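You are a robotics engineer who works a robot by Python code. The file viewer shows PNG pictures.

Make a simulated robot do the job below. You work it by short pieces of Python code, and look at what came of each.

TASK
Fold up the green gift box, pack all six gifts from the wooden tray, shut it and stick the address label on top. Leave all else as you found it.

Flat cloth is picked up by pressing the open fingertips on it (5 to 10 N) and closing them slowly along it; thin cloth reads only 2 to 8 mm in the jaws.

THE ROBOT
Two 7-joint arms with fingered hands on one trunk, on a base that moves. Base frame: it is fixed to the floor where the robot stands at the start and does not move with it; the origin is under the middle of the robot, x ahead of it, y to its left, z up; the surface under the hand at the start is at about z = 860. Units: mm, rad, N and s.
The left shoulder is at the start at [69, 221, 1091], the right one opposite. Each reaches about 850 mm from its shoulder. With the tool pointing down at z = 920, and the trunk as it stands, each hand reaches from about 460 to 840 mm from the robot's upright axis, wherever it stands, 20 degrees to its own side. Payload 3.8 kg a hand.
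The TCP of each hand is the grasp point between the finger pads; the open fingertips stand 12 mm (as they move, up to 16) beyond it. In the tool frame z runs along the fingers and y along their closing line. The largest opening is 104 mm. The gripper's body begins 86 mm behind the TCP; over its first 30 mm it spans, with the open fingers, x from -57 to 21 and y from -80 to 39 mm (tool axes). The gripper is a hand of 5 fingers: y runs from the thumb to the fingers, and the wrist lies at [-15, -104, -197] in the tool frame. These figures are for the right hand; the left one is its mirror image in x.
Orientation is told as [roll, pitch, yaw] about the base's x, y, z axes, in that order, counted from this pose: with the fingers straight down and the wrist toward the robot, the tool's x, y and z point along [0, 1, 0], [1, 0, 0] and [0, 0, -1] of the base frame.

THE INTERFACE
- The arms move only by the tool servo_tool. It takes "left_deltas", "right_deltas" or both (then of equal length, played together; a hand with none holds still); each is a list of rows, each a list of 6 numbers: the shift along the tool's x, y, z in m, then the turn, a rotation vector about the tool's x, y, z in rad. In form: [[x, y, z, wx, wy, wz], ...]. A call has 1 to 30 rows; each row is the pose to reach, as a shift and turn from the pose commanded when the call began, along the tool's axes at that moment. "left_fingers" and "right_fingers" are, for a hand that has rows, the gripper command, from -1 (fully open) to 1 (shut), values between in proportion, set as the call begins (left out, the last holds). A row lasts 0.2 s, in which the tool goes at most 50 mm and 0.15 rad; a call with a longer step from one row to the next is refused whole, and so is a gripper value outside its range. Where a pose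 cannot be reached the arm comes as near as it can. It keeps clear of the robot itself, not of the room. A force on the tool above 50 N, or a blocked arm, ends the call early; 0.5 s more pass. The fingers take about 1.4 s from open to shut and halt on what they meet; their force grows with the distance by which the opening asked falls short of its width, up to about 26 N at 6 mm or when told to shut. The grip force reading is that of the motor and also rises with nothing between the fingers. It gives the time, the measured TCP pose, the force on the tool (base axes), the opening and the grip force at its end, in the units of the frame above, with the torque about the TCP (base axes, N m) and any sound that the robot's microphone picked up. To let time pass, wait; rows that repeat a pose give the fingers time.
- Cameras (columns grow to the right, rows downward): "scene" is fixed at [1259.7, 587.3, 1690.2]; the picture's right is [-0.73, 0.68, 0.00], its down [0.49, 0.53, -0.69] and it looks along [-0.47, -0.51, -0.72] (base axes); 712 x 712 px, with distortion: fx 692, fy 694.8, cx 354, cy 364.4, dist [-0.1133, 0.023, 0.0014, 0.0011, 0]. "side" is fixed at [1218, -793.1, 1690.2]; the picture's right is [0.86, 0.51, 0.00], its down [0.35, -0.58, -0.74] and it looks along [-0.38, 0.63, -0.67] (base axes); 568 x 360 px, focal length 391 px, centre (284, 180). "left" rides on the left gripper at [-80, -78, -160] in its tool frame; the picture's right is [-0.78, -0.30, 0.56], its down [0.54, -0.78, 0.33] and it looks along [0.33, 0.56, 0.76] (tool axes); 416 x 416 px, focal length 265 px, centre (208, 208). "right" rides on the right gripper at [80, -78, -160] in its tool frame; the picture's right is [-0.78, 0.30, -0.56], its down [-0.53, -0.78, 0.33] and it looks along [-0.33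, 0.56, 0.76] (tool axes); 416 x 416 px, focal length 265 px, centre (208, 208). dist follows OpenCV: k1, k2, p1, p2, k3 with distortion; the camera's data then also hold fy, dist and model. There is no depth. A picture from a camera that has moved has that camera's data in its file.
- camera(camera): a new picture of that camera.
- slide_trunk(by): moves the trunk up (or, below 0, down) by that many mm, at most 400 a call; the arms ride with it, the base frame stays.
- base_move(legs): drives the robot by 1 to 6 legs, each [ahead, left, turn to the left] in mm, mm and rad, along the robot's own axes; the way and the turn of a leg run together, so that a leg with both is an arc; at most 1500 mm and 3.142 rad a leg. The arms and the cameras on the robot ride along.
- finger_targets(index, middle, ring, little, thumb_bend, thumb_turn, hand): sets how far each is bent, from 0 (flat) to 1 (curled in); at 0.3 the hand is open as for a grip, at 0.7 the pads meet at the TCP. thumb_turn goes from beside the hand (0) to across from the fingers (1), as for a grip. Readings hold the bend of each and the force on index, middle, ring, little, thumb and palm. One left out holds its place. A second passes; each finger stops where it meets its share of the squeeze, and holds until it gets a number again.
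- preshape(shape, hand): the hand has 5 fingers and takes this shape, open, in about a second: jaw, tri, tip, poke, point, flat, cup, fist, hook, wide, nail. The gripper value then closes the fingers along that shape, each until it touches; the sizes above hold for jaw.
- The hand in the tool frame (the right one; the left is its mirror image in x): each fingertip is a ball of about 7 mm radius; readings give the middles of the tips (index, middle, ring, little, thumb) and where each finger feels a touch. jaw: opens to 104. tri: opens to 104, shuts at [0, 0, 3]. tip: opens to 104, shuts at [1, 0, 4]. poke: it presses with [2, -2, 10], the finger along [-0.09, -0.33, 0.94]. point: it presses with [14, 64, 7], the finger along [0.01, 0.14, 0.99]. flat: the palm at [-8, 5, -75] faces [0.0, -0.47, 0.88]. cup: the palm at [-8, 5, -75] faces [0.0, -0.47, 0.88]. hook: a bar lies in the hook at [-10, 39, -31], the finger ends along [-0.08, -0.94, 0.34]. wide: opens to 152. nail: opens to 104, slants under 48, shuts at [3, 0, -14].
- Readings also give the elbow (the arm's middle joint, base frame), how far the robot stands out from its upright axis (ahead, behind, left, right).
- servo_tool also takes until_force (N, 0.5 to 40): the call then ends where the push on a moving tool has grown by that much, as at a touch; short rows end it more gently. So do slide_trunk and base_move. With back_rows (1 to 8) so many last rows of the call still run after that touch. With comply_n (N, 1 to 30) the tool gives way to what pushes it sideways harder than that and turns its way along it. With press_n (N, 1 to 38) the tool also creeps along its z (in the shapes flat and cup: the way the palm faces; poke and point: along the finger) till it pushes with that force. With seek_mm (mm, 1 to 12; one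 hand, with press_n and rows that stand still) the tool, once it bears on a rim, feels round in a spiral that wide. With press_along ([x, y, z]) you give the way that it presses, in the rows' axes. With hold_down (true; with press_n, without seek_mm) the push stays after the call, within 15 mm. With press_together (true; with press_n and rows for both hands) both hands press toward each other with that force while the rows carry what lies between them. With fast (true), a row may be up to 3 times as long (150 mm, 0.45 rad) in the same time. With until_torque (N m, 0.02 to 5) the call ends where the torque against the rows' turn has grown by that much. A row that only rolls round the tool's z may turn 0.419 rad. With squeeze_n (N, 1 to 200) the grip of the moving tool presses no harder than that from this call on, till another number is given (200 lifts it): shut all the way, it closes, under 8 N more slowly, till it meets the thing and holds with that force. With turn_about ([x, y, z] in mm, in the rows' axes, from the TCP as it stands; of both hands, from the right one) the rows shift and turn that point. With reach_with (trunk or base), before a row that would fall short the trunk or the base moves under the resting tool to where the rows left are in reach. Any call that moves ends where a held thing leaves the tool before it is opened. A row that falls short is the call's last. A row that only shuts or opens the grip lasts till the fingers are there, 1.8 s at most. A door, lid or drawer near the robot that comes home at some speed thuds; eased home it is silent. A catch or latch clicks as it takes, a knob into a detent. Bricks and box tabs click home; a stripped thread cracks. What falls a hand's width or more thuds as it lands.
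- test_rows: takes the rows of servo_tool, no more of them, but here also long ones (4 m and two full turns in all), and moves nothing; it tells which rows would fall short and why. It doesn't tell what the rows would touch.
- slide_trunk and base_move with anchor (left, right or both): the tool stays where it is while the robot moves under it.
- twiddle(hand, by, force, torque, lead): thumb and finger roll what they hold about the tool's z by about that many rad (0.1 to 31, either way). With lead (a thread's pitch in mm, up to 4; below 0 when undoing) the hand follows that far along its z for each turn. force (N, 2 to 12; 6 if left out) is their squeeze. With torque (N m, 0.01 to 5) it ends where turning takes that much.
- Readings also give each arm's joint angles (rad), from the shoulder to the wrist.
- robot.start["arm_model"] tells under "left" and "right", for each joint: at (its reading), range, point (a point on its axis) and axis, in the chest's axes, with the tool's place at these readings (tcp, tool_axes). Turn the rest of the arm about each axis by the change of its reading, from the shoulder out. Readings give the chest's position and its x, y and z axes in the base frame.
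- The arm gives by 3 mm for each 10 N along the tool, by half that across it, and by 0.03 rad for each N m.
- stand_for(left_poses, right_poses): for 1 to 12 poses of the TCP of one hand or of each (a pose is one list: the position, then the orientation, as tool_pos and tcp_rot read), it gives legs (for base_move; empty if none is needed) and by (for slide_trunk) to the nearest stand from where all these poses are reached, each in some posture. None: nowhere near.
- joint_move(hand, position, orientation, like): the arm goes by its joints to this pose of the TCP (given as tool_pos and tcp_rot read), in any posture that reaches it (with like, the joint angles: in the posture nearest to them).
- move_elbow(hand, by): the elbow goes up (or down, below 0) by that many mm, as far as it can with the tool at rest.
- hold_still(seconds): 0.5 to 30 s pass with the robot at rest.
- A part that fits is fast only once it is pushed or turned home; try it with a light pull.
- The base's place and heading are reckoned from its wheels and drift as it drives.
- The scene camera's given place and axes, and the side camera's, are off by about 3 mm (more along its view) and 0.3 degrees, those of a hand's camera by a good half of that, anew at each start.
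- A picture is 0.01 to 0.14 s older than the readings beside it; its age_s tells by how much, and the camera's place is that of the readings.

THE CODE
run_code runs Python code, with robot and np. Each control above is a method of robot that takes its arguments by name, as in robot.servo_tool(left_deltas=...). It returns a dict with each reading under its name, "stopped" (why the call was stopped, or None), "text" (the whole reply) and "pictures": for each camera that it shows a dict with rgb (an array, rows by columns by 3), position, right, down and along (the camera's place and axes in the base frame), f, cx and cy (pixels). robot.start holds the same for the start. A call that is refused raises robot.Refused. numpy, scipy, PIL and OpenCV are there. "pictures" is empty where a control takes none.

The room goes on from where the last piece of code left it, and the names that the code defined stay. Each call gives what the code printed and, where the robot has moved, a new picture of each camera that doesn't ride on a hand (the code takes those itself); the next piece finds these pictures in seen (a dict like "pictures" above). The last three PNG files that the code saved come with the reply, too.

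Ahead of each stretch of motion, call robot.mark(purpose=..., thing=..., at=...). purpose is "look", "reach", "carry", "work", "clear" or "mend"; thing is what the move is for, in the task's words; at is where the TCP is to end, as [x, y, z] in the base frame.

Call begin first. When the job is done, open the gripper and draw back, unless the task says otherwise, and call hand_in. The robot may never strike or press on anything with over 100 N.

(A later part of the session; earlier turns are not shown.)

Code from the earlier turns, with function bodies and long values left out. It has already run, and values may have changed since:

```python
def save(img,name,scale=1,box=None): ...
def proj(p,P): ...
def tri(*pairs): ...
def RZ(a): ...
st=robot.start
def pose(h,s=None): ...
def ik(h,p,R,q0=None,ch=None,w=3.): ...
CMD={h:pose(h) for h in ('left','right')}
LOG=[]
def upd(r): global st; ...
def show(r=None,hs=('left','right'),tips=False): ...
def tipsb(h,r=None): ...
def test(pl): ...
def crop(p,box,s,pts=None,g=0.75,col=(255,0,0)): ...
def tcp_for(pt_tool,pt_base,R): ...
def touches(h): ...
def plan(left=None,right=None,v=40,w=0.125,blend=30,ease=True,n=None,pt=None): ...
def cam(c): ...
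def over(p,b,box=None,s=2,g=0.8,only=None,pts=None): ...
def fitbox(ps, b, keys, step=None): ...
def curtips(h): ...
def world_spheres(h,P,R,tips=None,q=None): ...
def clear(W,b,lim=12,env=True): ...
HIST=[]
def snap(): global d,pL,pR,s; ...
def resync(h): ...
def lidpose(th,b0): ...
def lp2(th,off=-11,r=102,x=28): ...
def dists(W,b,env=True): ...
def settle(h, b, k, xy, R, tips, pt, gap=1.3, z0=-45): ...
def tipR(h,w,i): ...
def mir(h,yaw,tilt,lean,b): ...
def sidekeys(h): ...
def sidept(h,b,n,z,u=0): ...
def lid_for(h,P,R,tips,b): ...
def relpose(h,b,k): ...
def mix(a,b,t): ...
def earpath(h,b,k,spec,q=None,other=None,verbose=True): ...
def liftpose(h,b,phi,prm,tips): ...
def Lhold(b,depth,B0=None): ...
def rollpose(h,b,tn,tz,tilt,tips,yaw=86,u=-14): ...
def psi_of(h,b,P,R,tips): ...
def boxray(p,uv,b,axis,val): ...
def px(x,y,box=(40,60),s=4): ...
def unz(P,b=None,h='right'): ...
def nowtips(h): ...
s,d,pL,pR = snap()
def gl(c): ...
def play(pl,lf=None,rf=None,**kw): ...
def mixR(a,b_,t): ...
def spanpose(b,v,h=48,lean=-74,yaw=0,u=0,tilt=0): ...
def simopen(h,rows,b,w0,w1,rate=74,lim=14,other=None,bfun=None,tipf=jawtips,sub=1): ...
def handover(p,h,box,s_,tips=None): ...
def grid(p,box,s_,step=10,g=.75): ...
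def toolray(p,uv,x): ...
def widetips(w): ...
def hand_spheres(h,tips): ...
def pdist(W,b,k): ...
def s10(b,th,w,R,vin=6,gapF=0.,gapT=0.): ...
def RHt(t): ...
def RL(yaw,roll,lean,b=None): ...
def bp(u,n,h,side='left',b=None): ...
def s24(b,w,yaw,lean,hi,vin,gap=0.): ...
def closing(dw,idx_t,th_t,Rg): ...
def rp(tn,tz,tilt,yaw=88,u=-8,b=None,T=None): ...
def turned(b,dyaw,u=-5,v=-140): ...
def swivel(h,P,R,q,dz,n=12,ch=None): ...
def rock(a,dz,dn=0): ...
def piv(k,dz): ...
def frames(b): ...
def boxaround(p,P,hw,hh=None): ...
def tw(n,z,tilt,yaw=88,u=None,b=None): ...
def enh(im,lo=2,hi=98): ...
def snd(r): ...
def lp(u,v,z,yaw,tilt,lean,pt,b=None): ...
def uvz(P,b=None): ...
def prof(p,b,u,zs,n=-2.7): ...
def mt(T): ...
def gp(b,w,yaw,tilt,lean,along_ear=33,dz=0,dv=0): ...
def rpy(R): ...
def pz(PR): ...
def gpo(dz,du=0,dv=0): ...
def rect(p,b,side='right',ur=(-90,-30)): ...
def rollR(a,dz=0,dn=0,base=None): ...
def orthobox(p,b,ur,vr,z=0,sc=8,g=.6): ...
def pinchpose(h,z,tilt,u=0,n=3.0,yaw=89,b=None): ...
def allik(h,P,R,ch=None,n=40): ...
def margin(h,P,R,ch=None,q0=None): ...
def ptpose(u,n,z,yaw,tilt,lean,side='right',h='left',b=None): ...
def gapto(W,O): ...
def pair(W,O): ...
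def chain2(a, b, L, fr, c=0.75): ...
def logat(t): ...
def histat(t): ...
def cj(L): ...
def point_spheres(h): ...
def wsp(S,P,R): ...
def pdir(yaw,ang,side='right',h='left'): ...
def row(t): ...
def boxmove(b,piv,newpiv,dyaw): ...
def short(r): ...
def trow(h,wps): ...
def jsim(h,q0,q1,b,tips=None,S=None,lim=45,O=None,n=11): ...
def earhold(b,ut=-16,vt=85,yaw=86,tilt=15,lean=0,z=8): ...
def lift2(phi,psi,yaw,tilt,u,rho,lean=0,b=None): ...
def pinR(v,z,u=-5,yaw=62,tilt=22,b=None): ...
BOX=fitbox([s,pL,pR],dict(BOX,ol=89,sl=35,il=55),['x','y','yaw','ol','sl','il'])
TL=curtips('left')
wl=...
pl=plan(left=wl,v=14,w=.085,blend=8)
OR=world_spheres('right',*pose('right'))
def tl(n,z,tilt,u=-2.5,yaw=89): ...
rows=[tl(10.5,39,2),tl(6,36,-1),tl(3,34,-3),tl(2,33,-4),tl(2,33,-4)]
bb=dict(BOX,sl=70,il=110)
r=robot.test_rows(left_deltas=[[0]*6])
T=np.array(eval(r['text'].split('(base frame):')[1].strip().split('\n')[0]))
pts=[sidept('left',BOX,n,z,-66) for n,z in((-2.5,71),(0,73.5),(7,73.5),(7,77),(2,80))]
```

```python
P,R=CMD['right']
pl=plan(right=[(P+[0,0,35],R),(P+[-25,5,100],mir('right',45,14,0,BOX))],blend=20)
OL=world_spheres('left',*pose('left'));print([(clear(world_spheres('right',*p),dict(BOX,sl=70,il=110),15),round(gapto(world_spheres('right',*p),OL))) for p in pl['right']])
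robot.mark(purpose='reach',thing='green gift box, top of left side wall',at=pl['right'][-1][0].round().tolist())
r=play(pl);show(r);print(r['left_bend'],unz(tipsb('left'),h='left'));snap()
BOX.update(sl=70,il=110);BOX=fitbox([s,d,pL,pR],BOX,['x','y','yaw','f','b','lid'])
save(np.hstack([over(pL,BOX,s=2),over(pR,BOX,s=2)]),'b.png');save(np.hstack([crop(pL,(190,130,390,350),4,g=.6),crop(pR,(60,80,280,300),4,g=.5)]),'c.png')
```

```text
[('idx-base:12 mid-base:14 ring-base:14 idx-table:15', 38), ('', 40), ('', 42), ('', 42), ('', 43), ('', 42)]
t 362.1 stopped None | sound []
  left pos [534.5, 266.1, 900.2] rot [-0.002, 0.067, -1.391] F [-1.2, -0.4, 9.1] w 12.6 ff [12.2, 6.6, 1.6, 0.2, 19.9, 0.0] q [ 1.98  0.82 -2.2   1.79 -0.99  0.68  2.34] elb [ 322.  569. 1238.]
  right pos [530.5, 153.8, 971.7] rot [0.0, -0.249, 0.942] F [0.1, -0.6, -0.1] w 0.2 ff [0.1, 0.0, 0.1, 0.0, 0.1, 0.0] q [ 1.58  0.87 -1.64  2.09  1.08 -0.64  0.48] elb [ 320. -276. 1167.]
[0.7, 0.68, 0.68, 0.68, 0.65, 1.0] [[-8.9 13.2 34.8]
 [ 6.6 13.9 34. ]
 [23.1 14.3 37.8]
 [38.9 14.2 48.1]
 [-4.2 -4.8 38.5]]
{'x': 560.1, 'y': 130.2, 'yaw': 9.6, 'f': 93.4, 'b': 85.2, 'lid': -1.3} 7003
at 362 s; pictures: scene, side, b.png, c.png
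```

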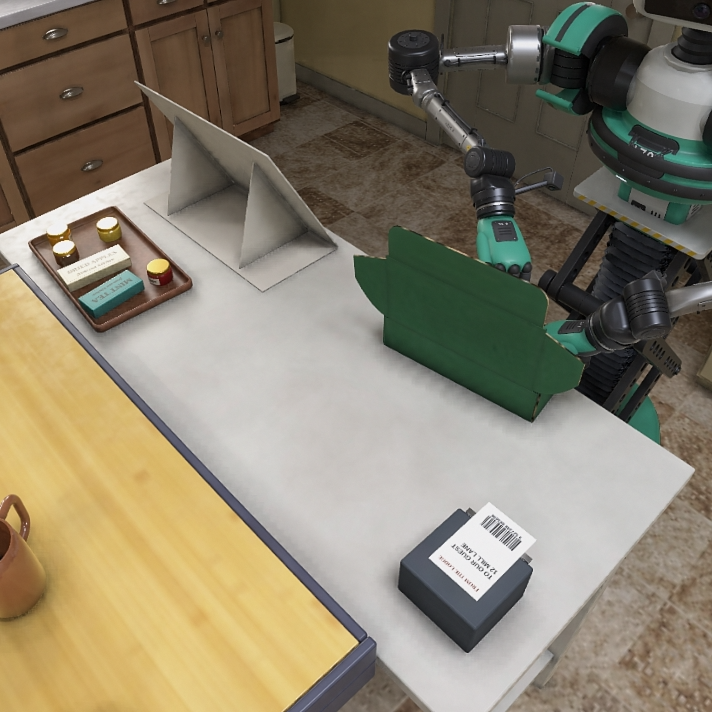

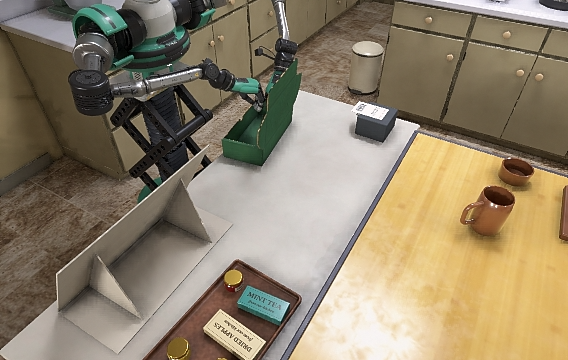

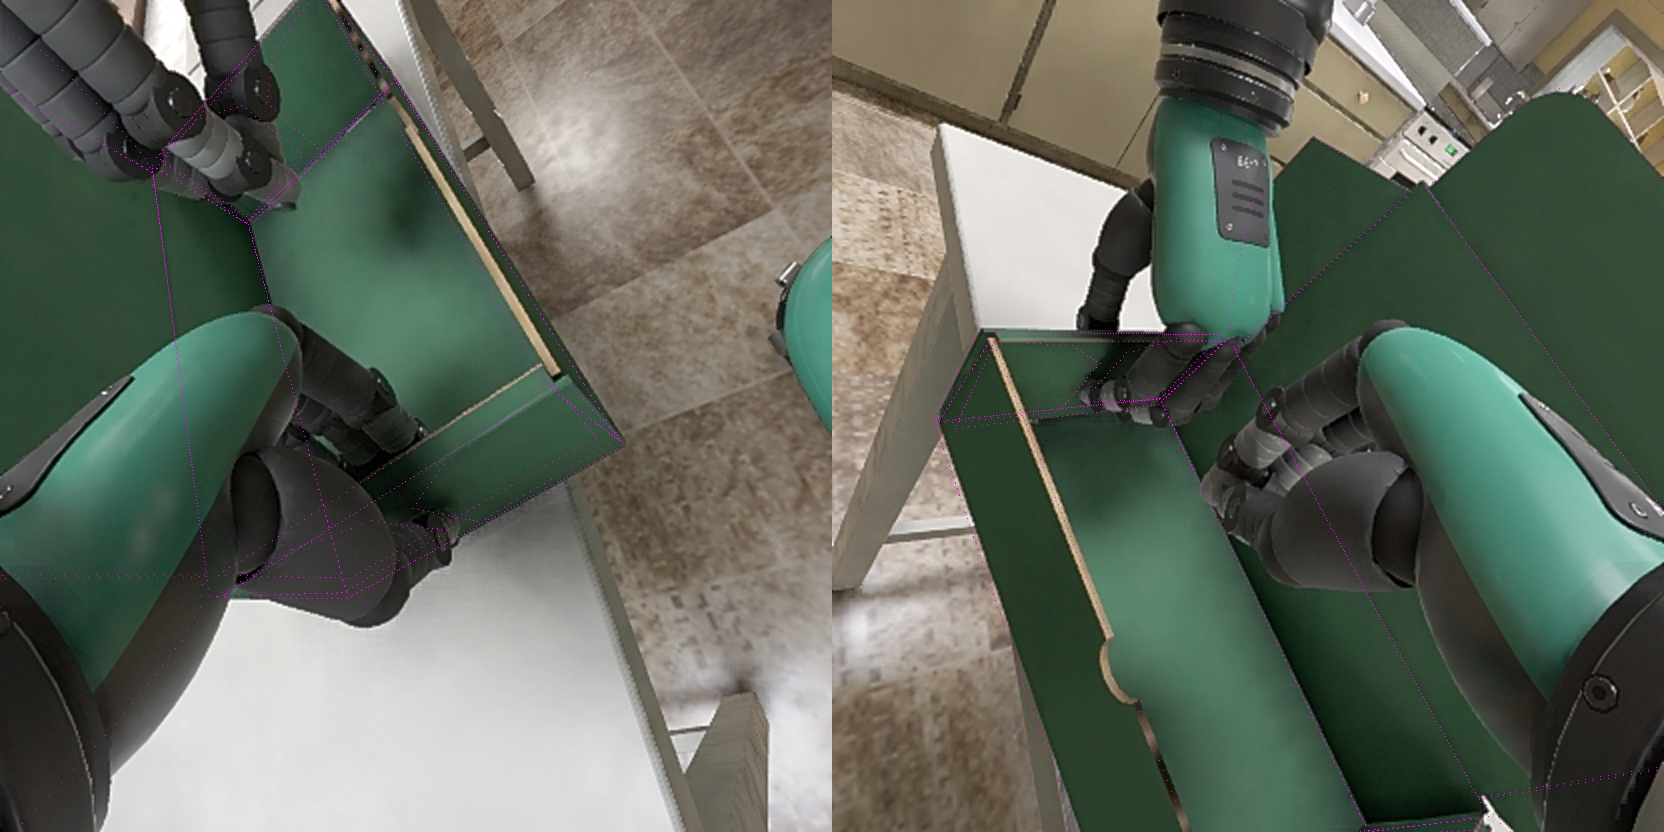

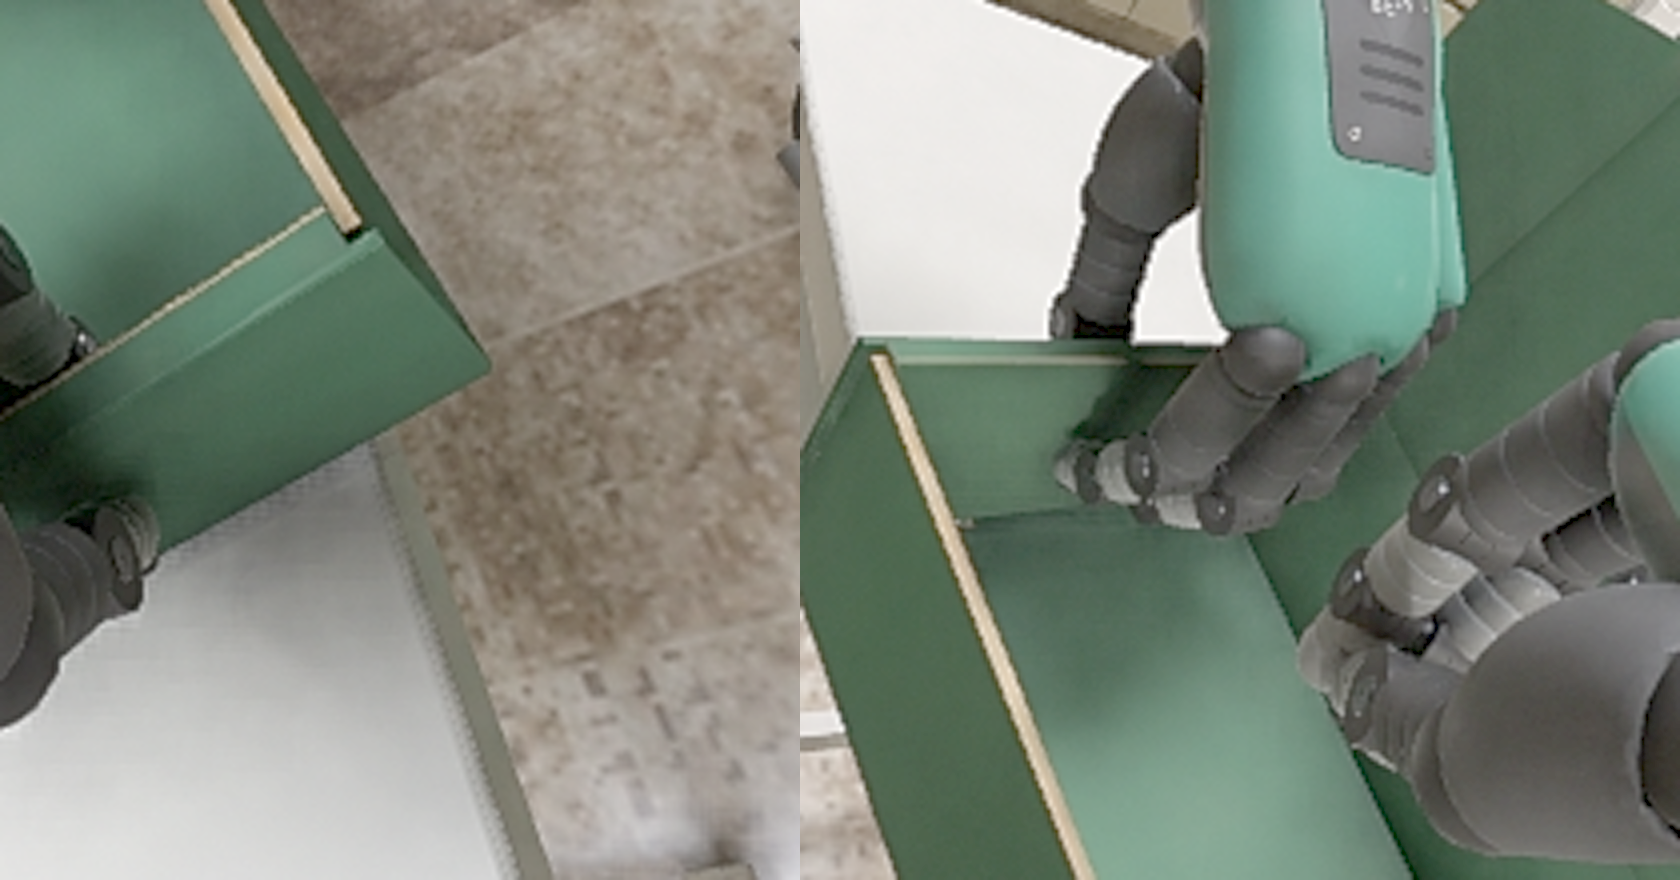

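```python
BOX.update(f=90,x=560.5,y=131.0,yaw=9.6)
X,e=tri((pL,(270.3,181.8)),(pR,(281.5,169.0)));print(unz(X,h='left'),e)
X,e=tri((pL,(283.3,187.2)),(pR,(274.5,164.5)));print(unz(X,h='left'),e)
print(resync('left'));PL_,RL_=pose('left')
PSR=point_spheres('right')
for newp,dy in (((610,255),-9.6),((640,250),-9.6),((600,260),-6)):
    B2=boxmove(BOX,PL_,np.array([*newp,0.]),dy);Lp=(np.array([*newp,PL_[2]]),RZ(dy)@RL_)
    pp=ptpose(-49,5.3,88,8,-15,0,side='left',h='right',b=B2)
    print(newp,B2['x'],B2['y'],pp[0].round(),trow('left',[Lp])[:100],'|',trow('right',[(pp[0]+[0,-30,30],pp[1]),pp,(pp[0]-[0,0,25],pp[1])])[:140])
    q=ik('right',*pp)[0];print(q.round(2),pair(wsp(PSR,pp[0]-[0,0,8],pp[1]),world_spheres('left',*Lp)),clear(wsp(PSR,pp[0]-[0,0,8],pp[1]),B2,20))
```

```text
[[-44.3  37.1 156.3]] [72.1, 72.1]
[[-46.1  31.3 157.8]] [71.9, 71.9]
[ 1.   1.1 -4.2]
(610, 255) 613.1 117.5 [504. 229. 967.] every row is in reach | every row is in reach
[ 1.75  0.25 -1.66  1.74  1.26 -1.41  1.38] [(16, 'idx', 'palm'), (24, 'idx', 'thumb')] idx-sl:-3 idx-il:0 idx-ol:4 idx-fl:7 idx-front:16
(640, 250) 643.1 112.5 [534. 224. 967.] every row is in reach | every row is in reach
[ 1.74  0.25 -1.66  1.64  1.27 -1.38  1.29] [(16, 'idx', 'palm'), (24, 'idx', 'thumb')] idx-sl:-3 idx-il:0 idx-ol:4 idx-fl:7 idx-front:16
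(600, 260) 611.7 122.9 [495. 227. 967.] every row is in reach | every row is in reach
[ 1.75  0.27 -1.66  1.77  1.26 -1.39  1.34] [(16, 'idx', 'palm'), (24, 'idx', 'thumb')] idx-sl:-3 idx-il:0 idx-ol:4 idx-fl:7 idx-front:16
at 362 s; pictures: scene, side
```

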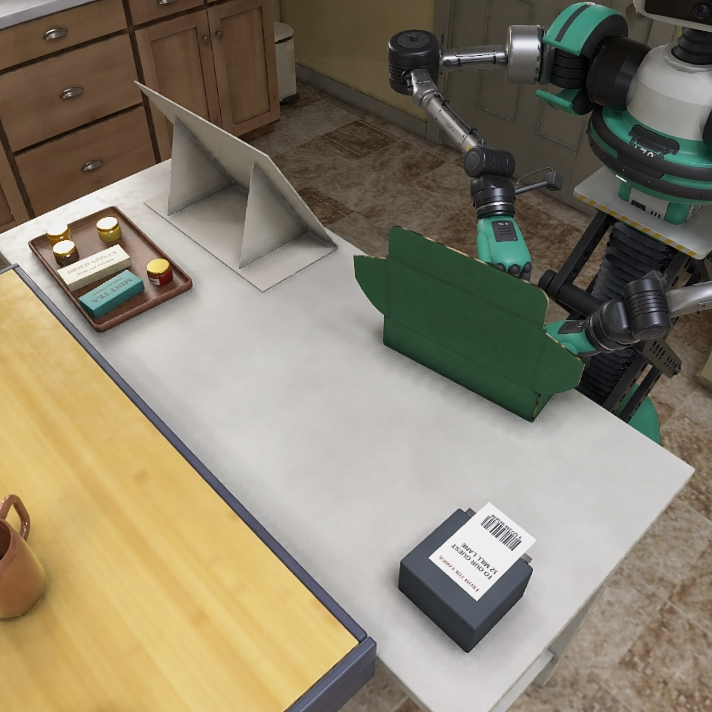

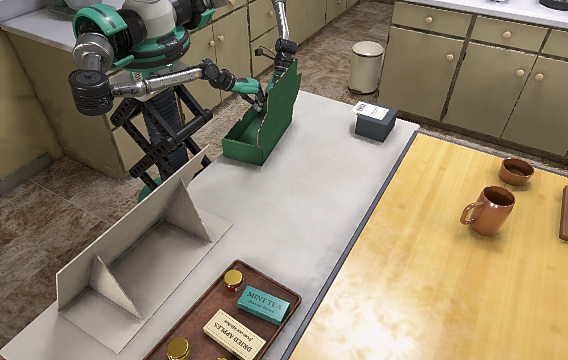

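```python
X,e=tri((pL,(270.3,181.8)),(pR,(81.7,169.0)));print(unz(X,h='left'),e)
X,e=tri((pL,(283.3,187.2)),(pR,(75.3,164.5)));print(unz(X,h='left'),e)
OL=world_spheres('left',*pose('left'));W=wsp(PSR,*pose('right'));print(pair(W,OL),clear(W,BOX,30))
newp,dy=(625,252),-9.6
B2=boxmove(BOX,PL_,np.array([*newp,0.]),dy);Lp=(np.array([*newp,PL_[2]+.5]),RZ(dy)@RL_)
hov=ptpose(-56,12,108,9,-14,0,side='left',h='right',b=B2)
n=10;tr=np.clip((np.arange(1,n+1)-1)/(n-2),0,1);tr=tr*tr*(3-2*tr)
pl={'left':[(PL_*(1-t)+Lp[0]*t,RZ(dy*t)@RL_) for t in tr],'right':plan(right=[(np.array([500,165,985.]),mir('right',22,-2,0,BOX)),hov],n=n,blend=20)['right']}
for i in range(n):
    bb=boxmove(BOX,PL_,pl['left'][i][0],dy*tr[i]);W=wsp(PSR,*pl['right'][i]);print(i,pl['right'][i][0].round(),clear(W,bb,25),pair(W,world_spheres('left',*pl['left'][i])))
test(pl)
```

```text
[[-67.4   7.2  74.8]] [0.6, 0.6]
[[-70.9   1.5  73.2]] [1.3, 1.3]
[(5, 'idx', 'palm'), (8, 'idx', 'mid'), (16, 'idx', 'ring'), (20, 'idx', 'idx')] 
0 [528. 154. 972.]  [(4, 'idx', 'palm'), (7, 'idx', 'mid'), (16, 'idx', 'ring'), (19, 'idx', 'idx')]
1 [522. 157. 975.]  [(1, 'idx', 'palm'), (4, 'idx', 'mid'), (15, 'idx', 'idx'), (17, 'idx', 'ring')]
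2 [515. 159. 978.]  [(1, 'idx', 'palm'), (4, 'idx', 'mid'), (6, 'idx', 'idx'), (23, 'idx', 'ring')]
3 [507. 162. 982.]  [(-3, 'idx', 'palm'), (0, 'idx', 'idx'), (14, 'idx', 'mid')]
4 [502. 166. 984.]  [(5, 'idx', 'palm'), (8, 'idx', 'idx')]
5 [503. 178. 985.]  [(11, 'idx', 'palm'), (14, 'idx', 'idx')]
6 [506. 191. 985.]  [(18, 'idx', 'palm'), (22, 'idx', 'idx')]
7 [509. 205. 986.]  [(21, 'idx', 'palm')]
8 [511. 214. 986.]  [(22, 'idx', 'palm')]
9 [512. 218. 986.]  [(20, 'idx', 'palm')]
10 rows: every row is in reach
left fingertips at the last pose, as now bent (base frame): [[620.0, 242.0, 898.0], [636.0, 242.0, 898.0], [652.0, 240.0, 901.0], [668.0, 241.0, 912.0], [625.0, 260.0, 901.0]]
right fingertips at the last pose, as now bent (base frame): [[517.0, 228.0, 979.0], [514.0, 209.0, 983.0], [519.0, 192.0, 984.0], [527.0, 178.0, 996.0], [516.0, 221.0, 984.0]]
at 362 s; pictures: scene, side
```

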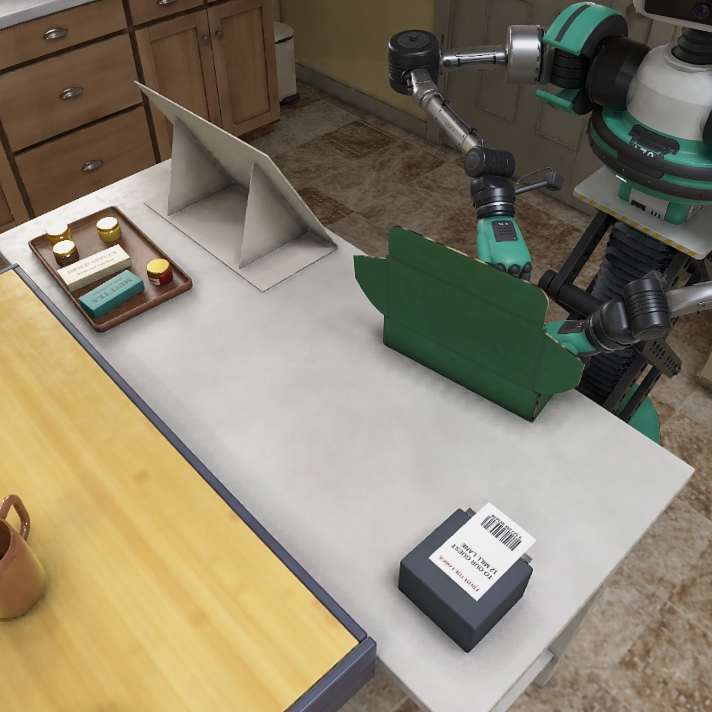

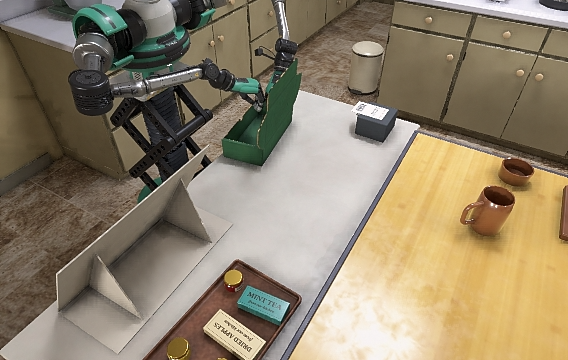

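```python
g=[round(gapto(world_spheres('right',*pl['right'][i]),world_spheres('left',*pl['left'][i]))) for i in range(n)];print(g)
if min(g)>20:
    robot.mark(purpose='carry',thing='green gift box',at=Lp[0].round().tolist())
    r=play(pl);show(r)
    robot.mark(purpose='reach',thing='green gift box, top of left side wall',at=hov[0].round().tolist())
    r=upd(robot.preshape(shape='point',hand='right'));show(r);print(r['right_fingertips'][0]);snap()
    BOX=fitbox([s,d,pL,pR],dict(B2,x=float(B2['x']),y=float(B2['y'])),['x','y','yaw','b','lid'])
    print(unz(tipsb('left'),h='left'),unz(tipsb('right'),h='left')[0])
    save(np.hstack([over(pL,BOX,s=2),over(pR,BOX,s=2)]),'b.png')
```

```text
[42, 40, 40, 41, 45, 45, 45, 46, 45, 43]
t 364.6 stopped None | sound []
  left pos [624.3, 251.2, 902.4] rot [-0.003, 0.067, -1.558] F [-1.2, 0.4, 2.8] w 7.2 ff [11.2, 7.1, 1.3, 0.8, 21.0, 0.1] q [ 1.78  0.56 -2.    1.25 -0.79  0.96  1.96] elb [ 370.  505. 1206.]
  right pos [511.4, 218.9, 985.7] rot [-0.002, 0.25, 0.147] F [1.0, 0.3, 0.2] w 0.2 ff [0.0, 0.0, 0.1, 0.1, 0.0, 0.0] q [ 1.72  0.29 -1.58  1.75  1.23 -1.47  1.33] elb [ 394. -128. 1203.]
t 366.2 stopped None | sound []
  left pos [626.2, 252.0, 901.7] rot [-0.003, 0.066, -1.555] F [1.4, 0.0, 3.4] w 7.4 ff [15.1, 6.3, 0.9, 0.4, 22.8, 0.1] q [ 1.78  0.56 -2.    1.25 -0.79  0.96  1.96] elb [ 370.  505. 1206.]
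  right pos [511.7, 218.9, 985.4] rot [0.0, 0.246, 0.153] F [0.5, -0.9, -0.6] w 0.2 ff [0.1, 0.1, 0.0, 0.1, 0.0, 0.0] q [ 1.72  0.3  -1.58  1.76  1.23 -1.47  1.33] elb [ 394. -127. 1204.]
[12.5, 64.3, -0.8]
{'x': 632.2, 'y': 114.8, 'yaw': 2.8, 'b': 86.6, 'lid': -3.7} 8266
[[-8.2 10.5 34.7]
 [11.1 11.6 35.2]
 [27.5 13.2 40.1]
 [42.  12.4 49.9]
 [-0.7 -7.  37.5]] [-54.4  10.7 107.5]
at 366 s; pictures: scene, side, b.png
```

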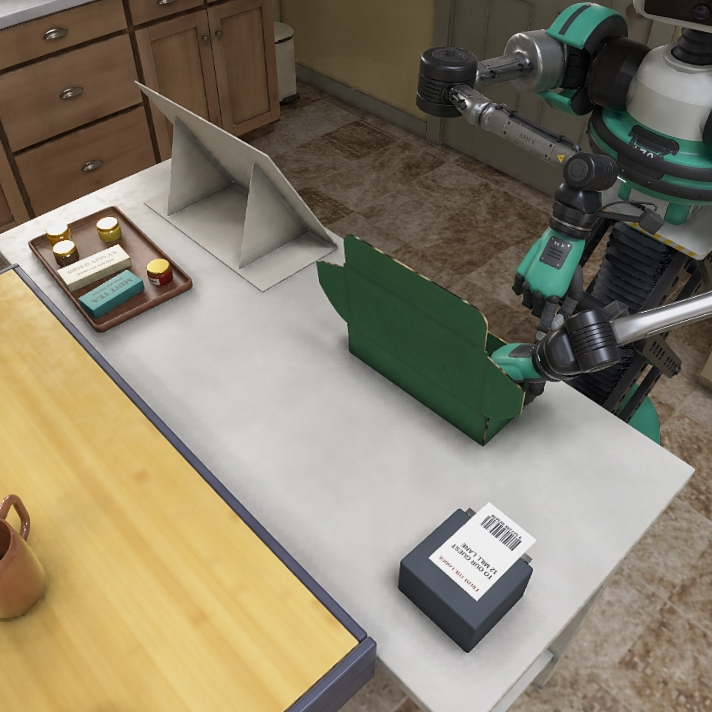

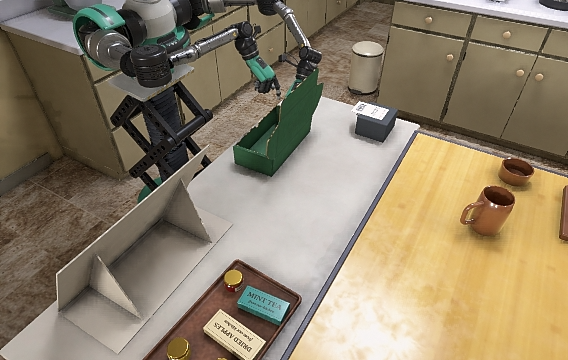

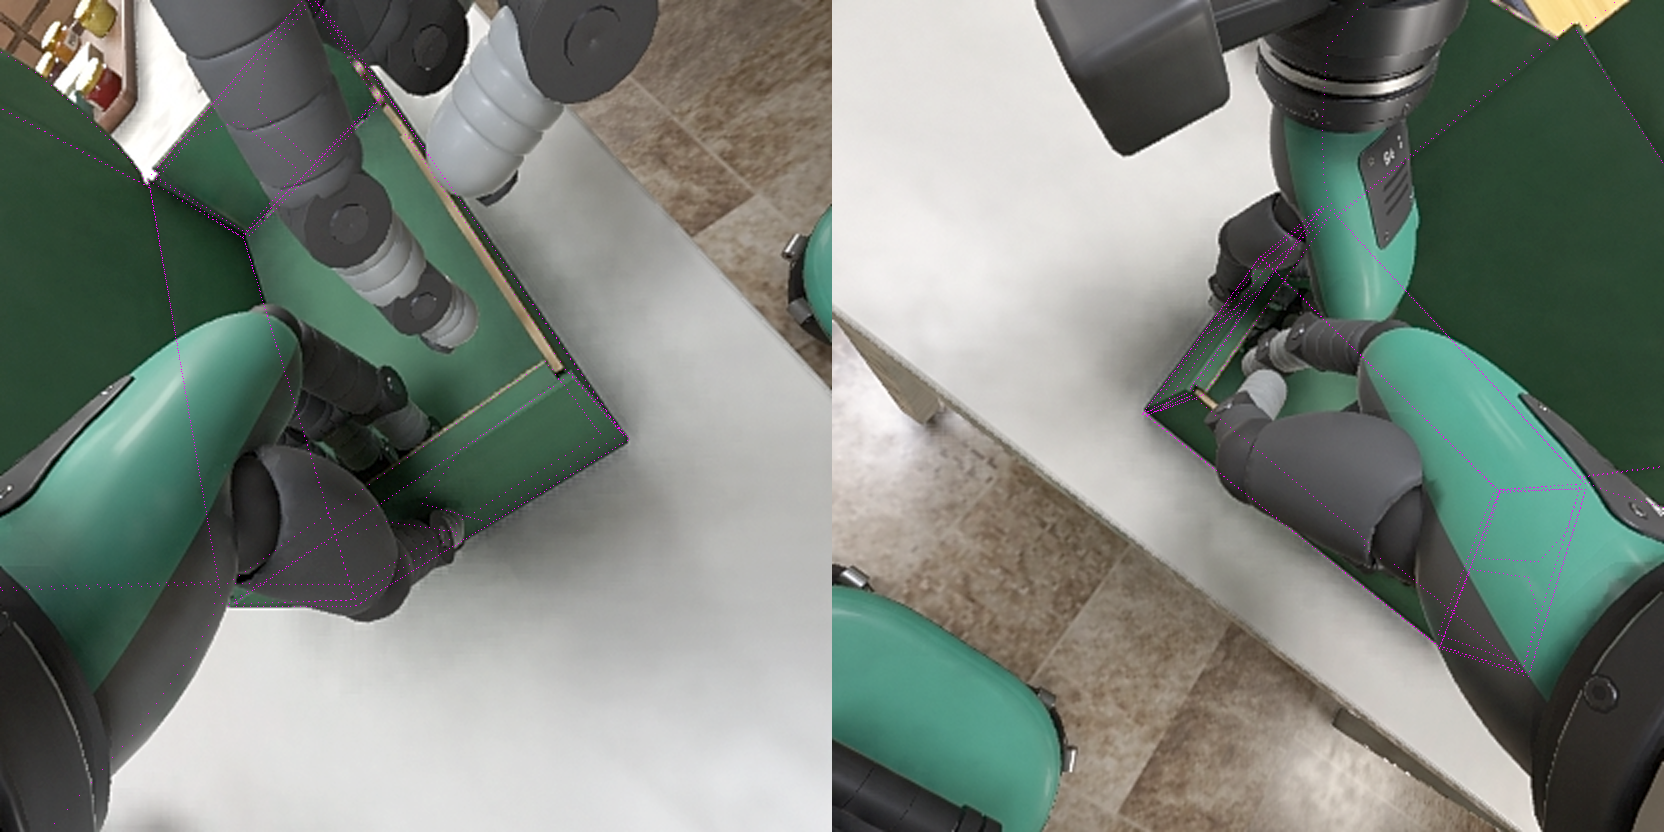

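```python
c0=sidept('left',BOX,5,74,-62)
bl_=boxaround(pL,c0,30);br_=boxaround(pR,c0,30);print(bl_,br_)
save(np.hstack([crop(pL,bl_,12,g=.6),crop(pR,br_,12,g=.55)]),'c.png')
```

```text
(236, 156, 296, 216) (156, 162, 216, 222)
at 366 s; pictures: c.png
```

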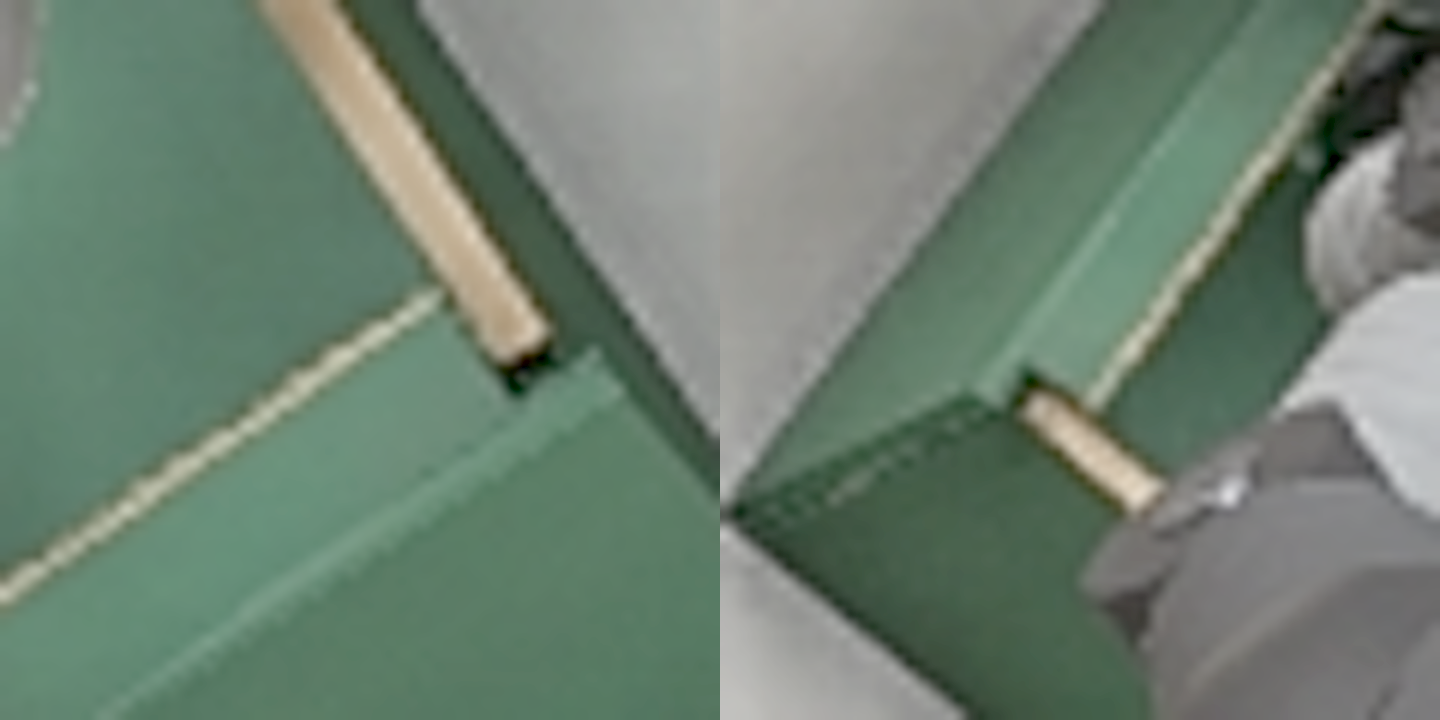

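```python
def px(box,sc,x,y,x0=0): return (box[0]+(x-x0+.5)/sc-.5,box[1]+(y+.5)/sc-.5)
for a,b_ in(((440,293),(1095,405)),((515,398),(1025,368)),((630,392),(975,392))):
    X,e=tri((pL,px(bl_,12,*a)),(pR,px(br_,12,*b_,720)));print(unz(X,h='left'),e)
# earlier successful press, relative to the pinching hand
r=logat(295.0) if callable(logat) else None
r=[x for x in LOG if x.get('t')==295.0][0]
Pp,Rp=pose('right',r);Pq,Rq=pose('left',r);tip=Pq+Rq@np.array(r['left_fingertips'][0]);tc=Pq+Rq@np.array(r['left_touch'][0])
print('old: tip/touch in pinch tool frame',(Rp.T@(tip-Pp)).round(1),(Rp.T@(tc-Pp)).round(1),r['right_fingertips'])
r0_=[x for x in LOG if x.get('t')==292.7][0];Pp,Rp=pose('right',r0_);Pq,Rq=pose('left',r0_);print('old start',(Rp.T@(Pq+Rq@np.array(r0_['left_fingertips'][0])-Pp)).round(1),r0_['left_fingertips'][0],r0_['right_fingertips'])
Pp,Rp=pose('left');print(st['left_fingertips'])
for n_ in(2,3,4,5):print(n_,(Rp.T@(sidept('left',BOX,n_,88,-46)-Pp)).round(1))
```

```text
[[-66.2   5.5  76.5]] [0.7, 0.7]
[[-66.5  -0.   74.3]] [0.4, 0.4]
[[-70.5  -2.1  73.1]] [0.7, 0.7]
old: tip/touch in pinch tool frame [ 48.7   4.2 -50.2] [ 44.    4.4 -43.6] [[7.8, 13.3, 3.7], [-11.5, 12.2, 1.7], [-28.2, 11.0, 0.4], [-42.5, 13.4, -12.7], [0.4, -5.7, 0.5]]
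old start [ 47.9   5.8 -56. ] [-14.4, 61.8, 0.4] [[7.8, 13.3, 3.7], [-10.5, 12.7, 2.9], [-28.2, 11.0, 0.4], [-42.5, 13.4, -12.7], [1.1, -6.2, 0.0]]
[[-8.6, 8.9, 3.4], [10.7, 9.3, 2.9], [27.1, 10.0, -2.1], [41.6, 8.1, -11.9], [-1.7, -9.0, 1.8]]
2 [-46.8  -1.9 -49.1]
3 [-46.8  -0.9 -49.2]
4 [-46.8   0.1 -49.3]
5 [-46.7   1.1 -49.3]
at 366 s; pictures: none, as the robot has not moved
```

```python
tipR=np.array(st['right_fingertips'][0]);print(resync('right'))
Rq=mir('right',8+0,-15,0,BOX)
def ppose(u,n,z): return tcp_for(tipR,sidept('left',BOX,n,z,u),Rq),Rq
pl=plan(right=[ppose(-47.5,5,97),ppose(-46.5,4.8,87)],n=4,blend=5)
print([pair(wsp(PSR,*p),world_spheres('left',*pose('left'))) for p in pl['right']])
robot.mark(purpose='work',thing='green gift box, top of left side wall',at=ppose(-46.5,4.8,80)[0].round().tolist())
r=play(pl);tp=unz(tipsb('right'),h='left')[0];print(tp)
if abs(tp[1]-4.8)<2.2:
    r=play({'right':[CMD['right']]*9},press_n=34,press_along=list(map(float,CMD['right'][1].T@[0,0,-1])));show(r);touches('right');print(unz(tipsb('right'),h='left')[0]);snap()
    save(np.hstack([crop(pL,(190,130,390,350),4,g=.6),crop(pR,(120,100,320,320),4,g=.5)]),'c.png')
```

```text
[-0.2  0.1  0. ]
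[[(20, 'idx', 'palm')], [(17, 'idx', 'palm'), (24, 'idx', 'thumb')], [(16, 'idx', 'palm'), (23, 'idx', 'thumb')], [(16, 'idx', 'palm'), (23, 'idx', 'thumb')]]
[-47.5   3.8  85.3]
t 369.8 stopped None | sound [('heard', 'click, click')]
  left pos [623.3, 252.5, 902.2] rot [0.002, 0.07, -1.553] F [3.7, 3.6, 0.0] w 7.5 ff [11.1, 6.1, 0.9, 0.1, 22.3, 0.0] q [ 1.77  0.56 -2.    1.25 -0.8   0.95  1.96] elb [ 371.  507. 1202.]
  right pos [521.7, 226.3, 950.5] rot [0.019, 0.184, 0.187] F [-7.7, -6.5, 33.0] w 96.3 ff [33.1, 0.0, 0.1, 0.1, 0.1, 0.0] q [ 1.65  0.29 -1.62  1.75  1.1  -1.38  1.33] elb [ 395. -126. 1181.]
touch raw [[11.5, 66.6, 5.4], None, None, None, None]
  finger 0 base [582.9 249.7 933.2] from tip (tool) [-2.4  5.3  5.5] d 8.0
[-47.1   0.7  76.6]
at 370 s; pictures: scene, side, c.png
```

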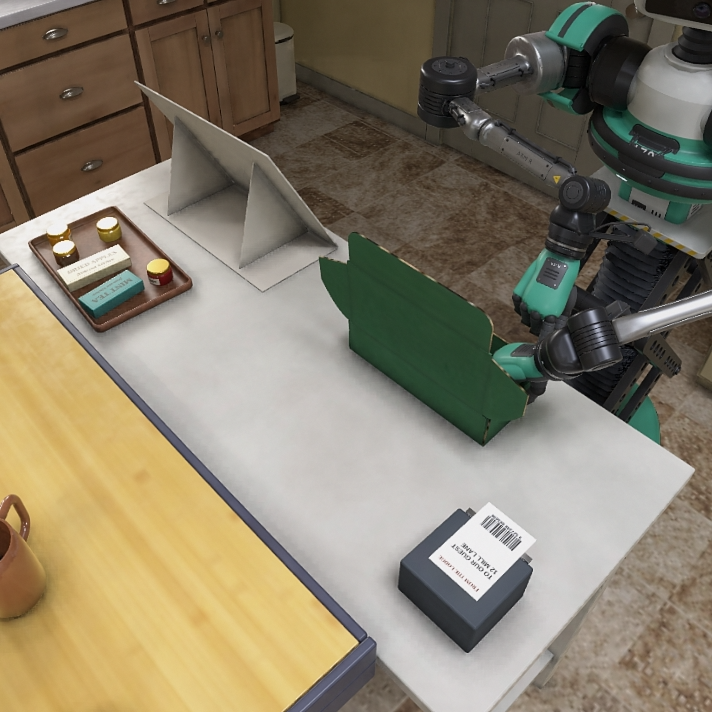

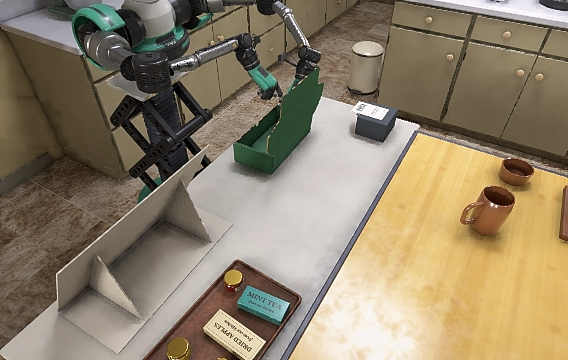

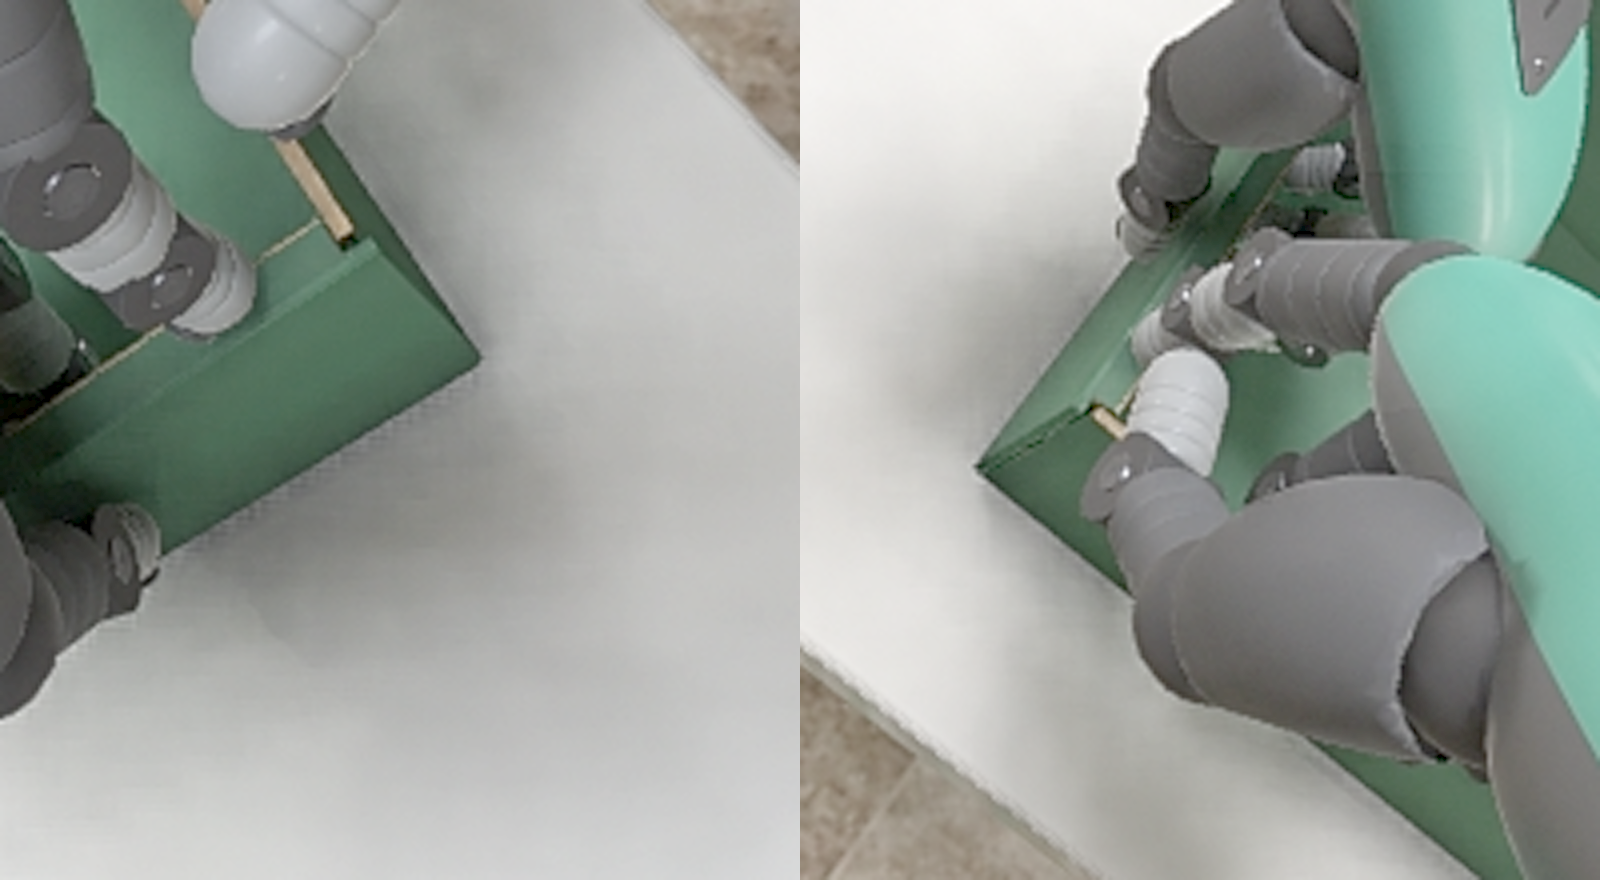

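```python
BOX.update(sl=88,il=92,fl=89,bl=89,ol=90)
def avg(c,n=6):
    ps=[cam(c) for _ in range(n)];p=dict(ps[0]);p['rgb']=np.mean([q['rgb'].astype(float) for q in ps],0).round().astype(np.uint8);return p
sA=avg('scene');dA=avg('side')
bs=(20,195,200,340);bd=(130,250,310,360)
save(crop(sA,bs,8,g=.8),'a.png');save(crop(dA,bd,8,g=.8),'b.png')
H=[h for h in HIST if abs(h[0]-123.2)<.05][0];print(proj(H[3],np.array([[880,-520,880.]])))
save(crop(H[3],(230,10,370,110),10,g=.8),'c.png')
```

```text
[[308.41  53.49]]
at 370 s; pictures: a.png, b.png, c.png
```

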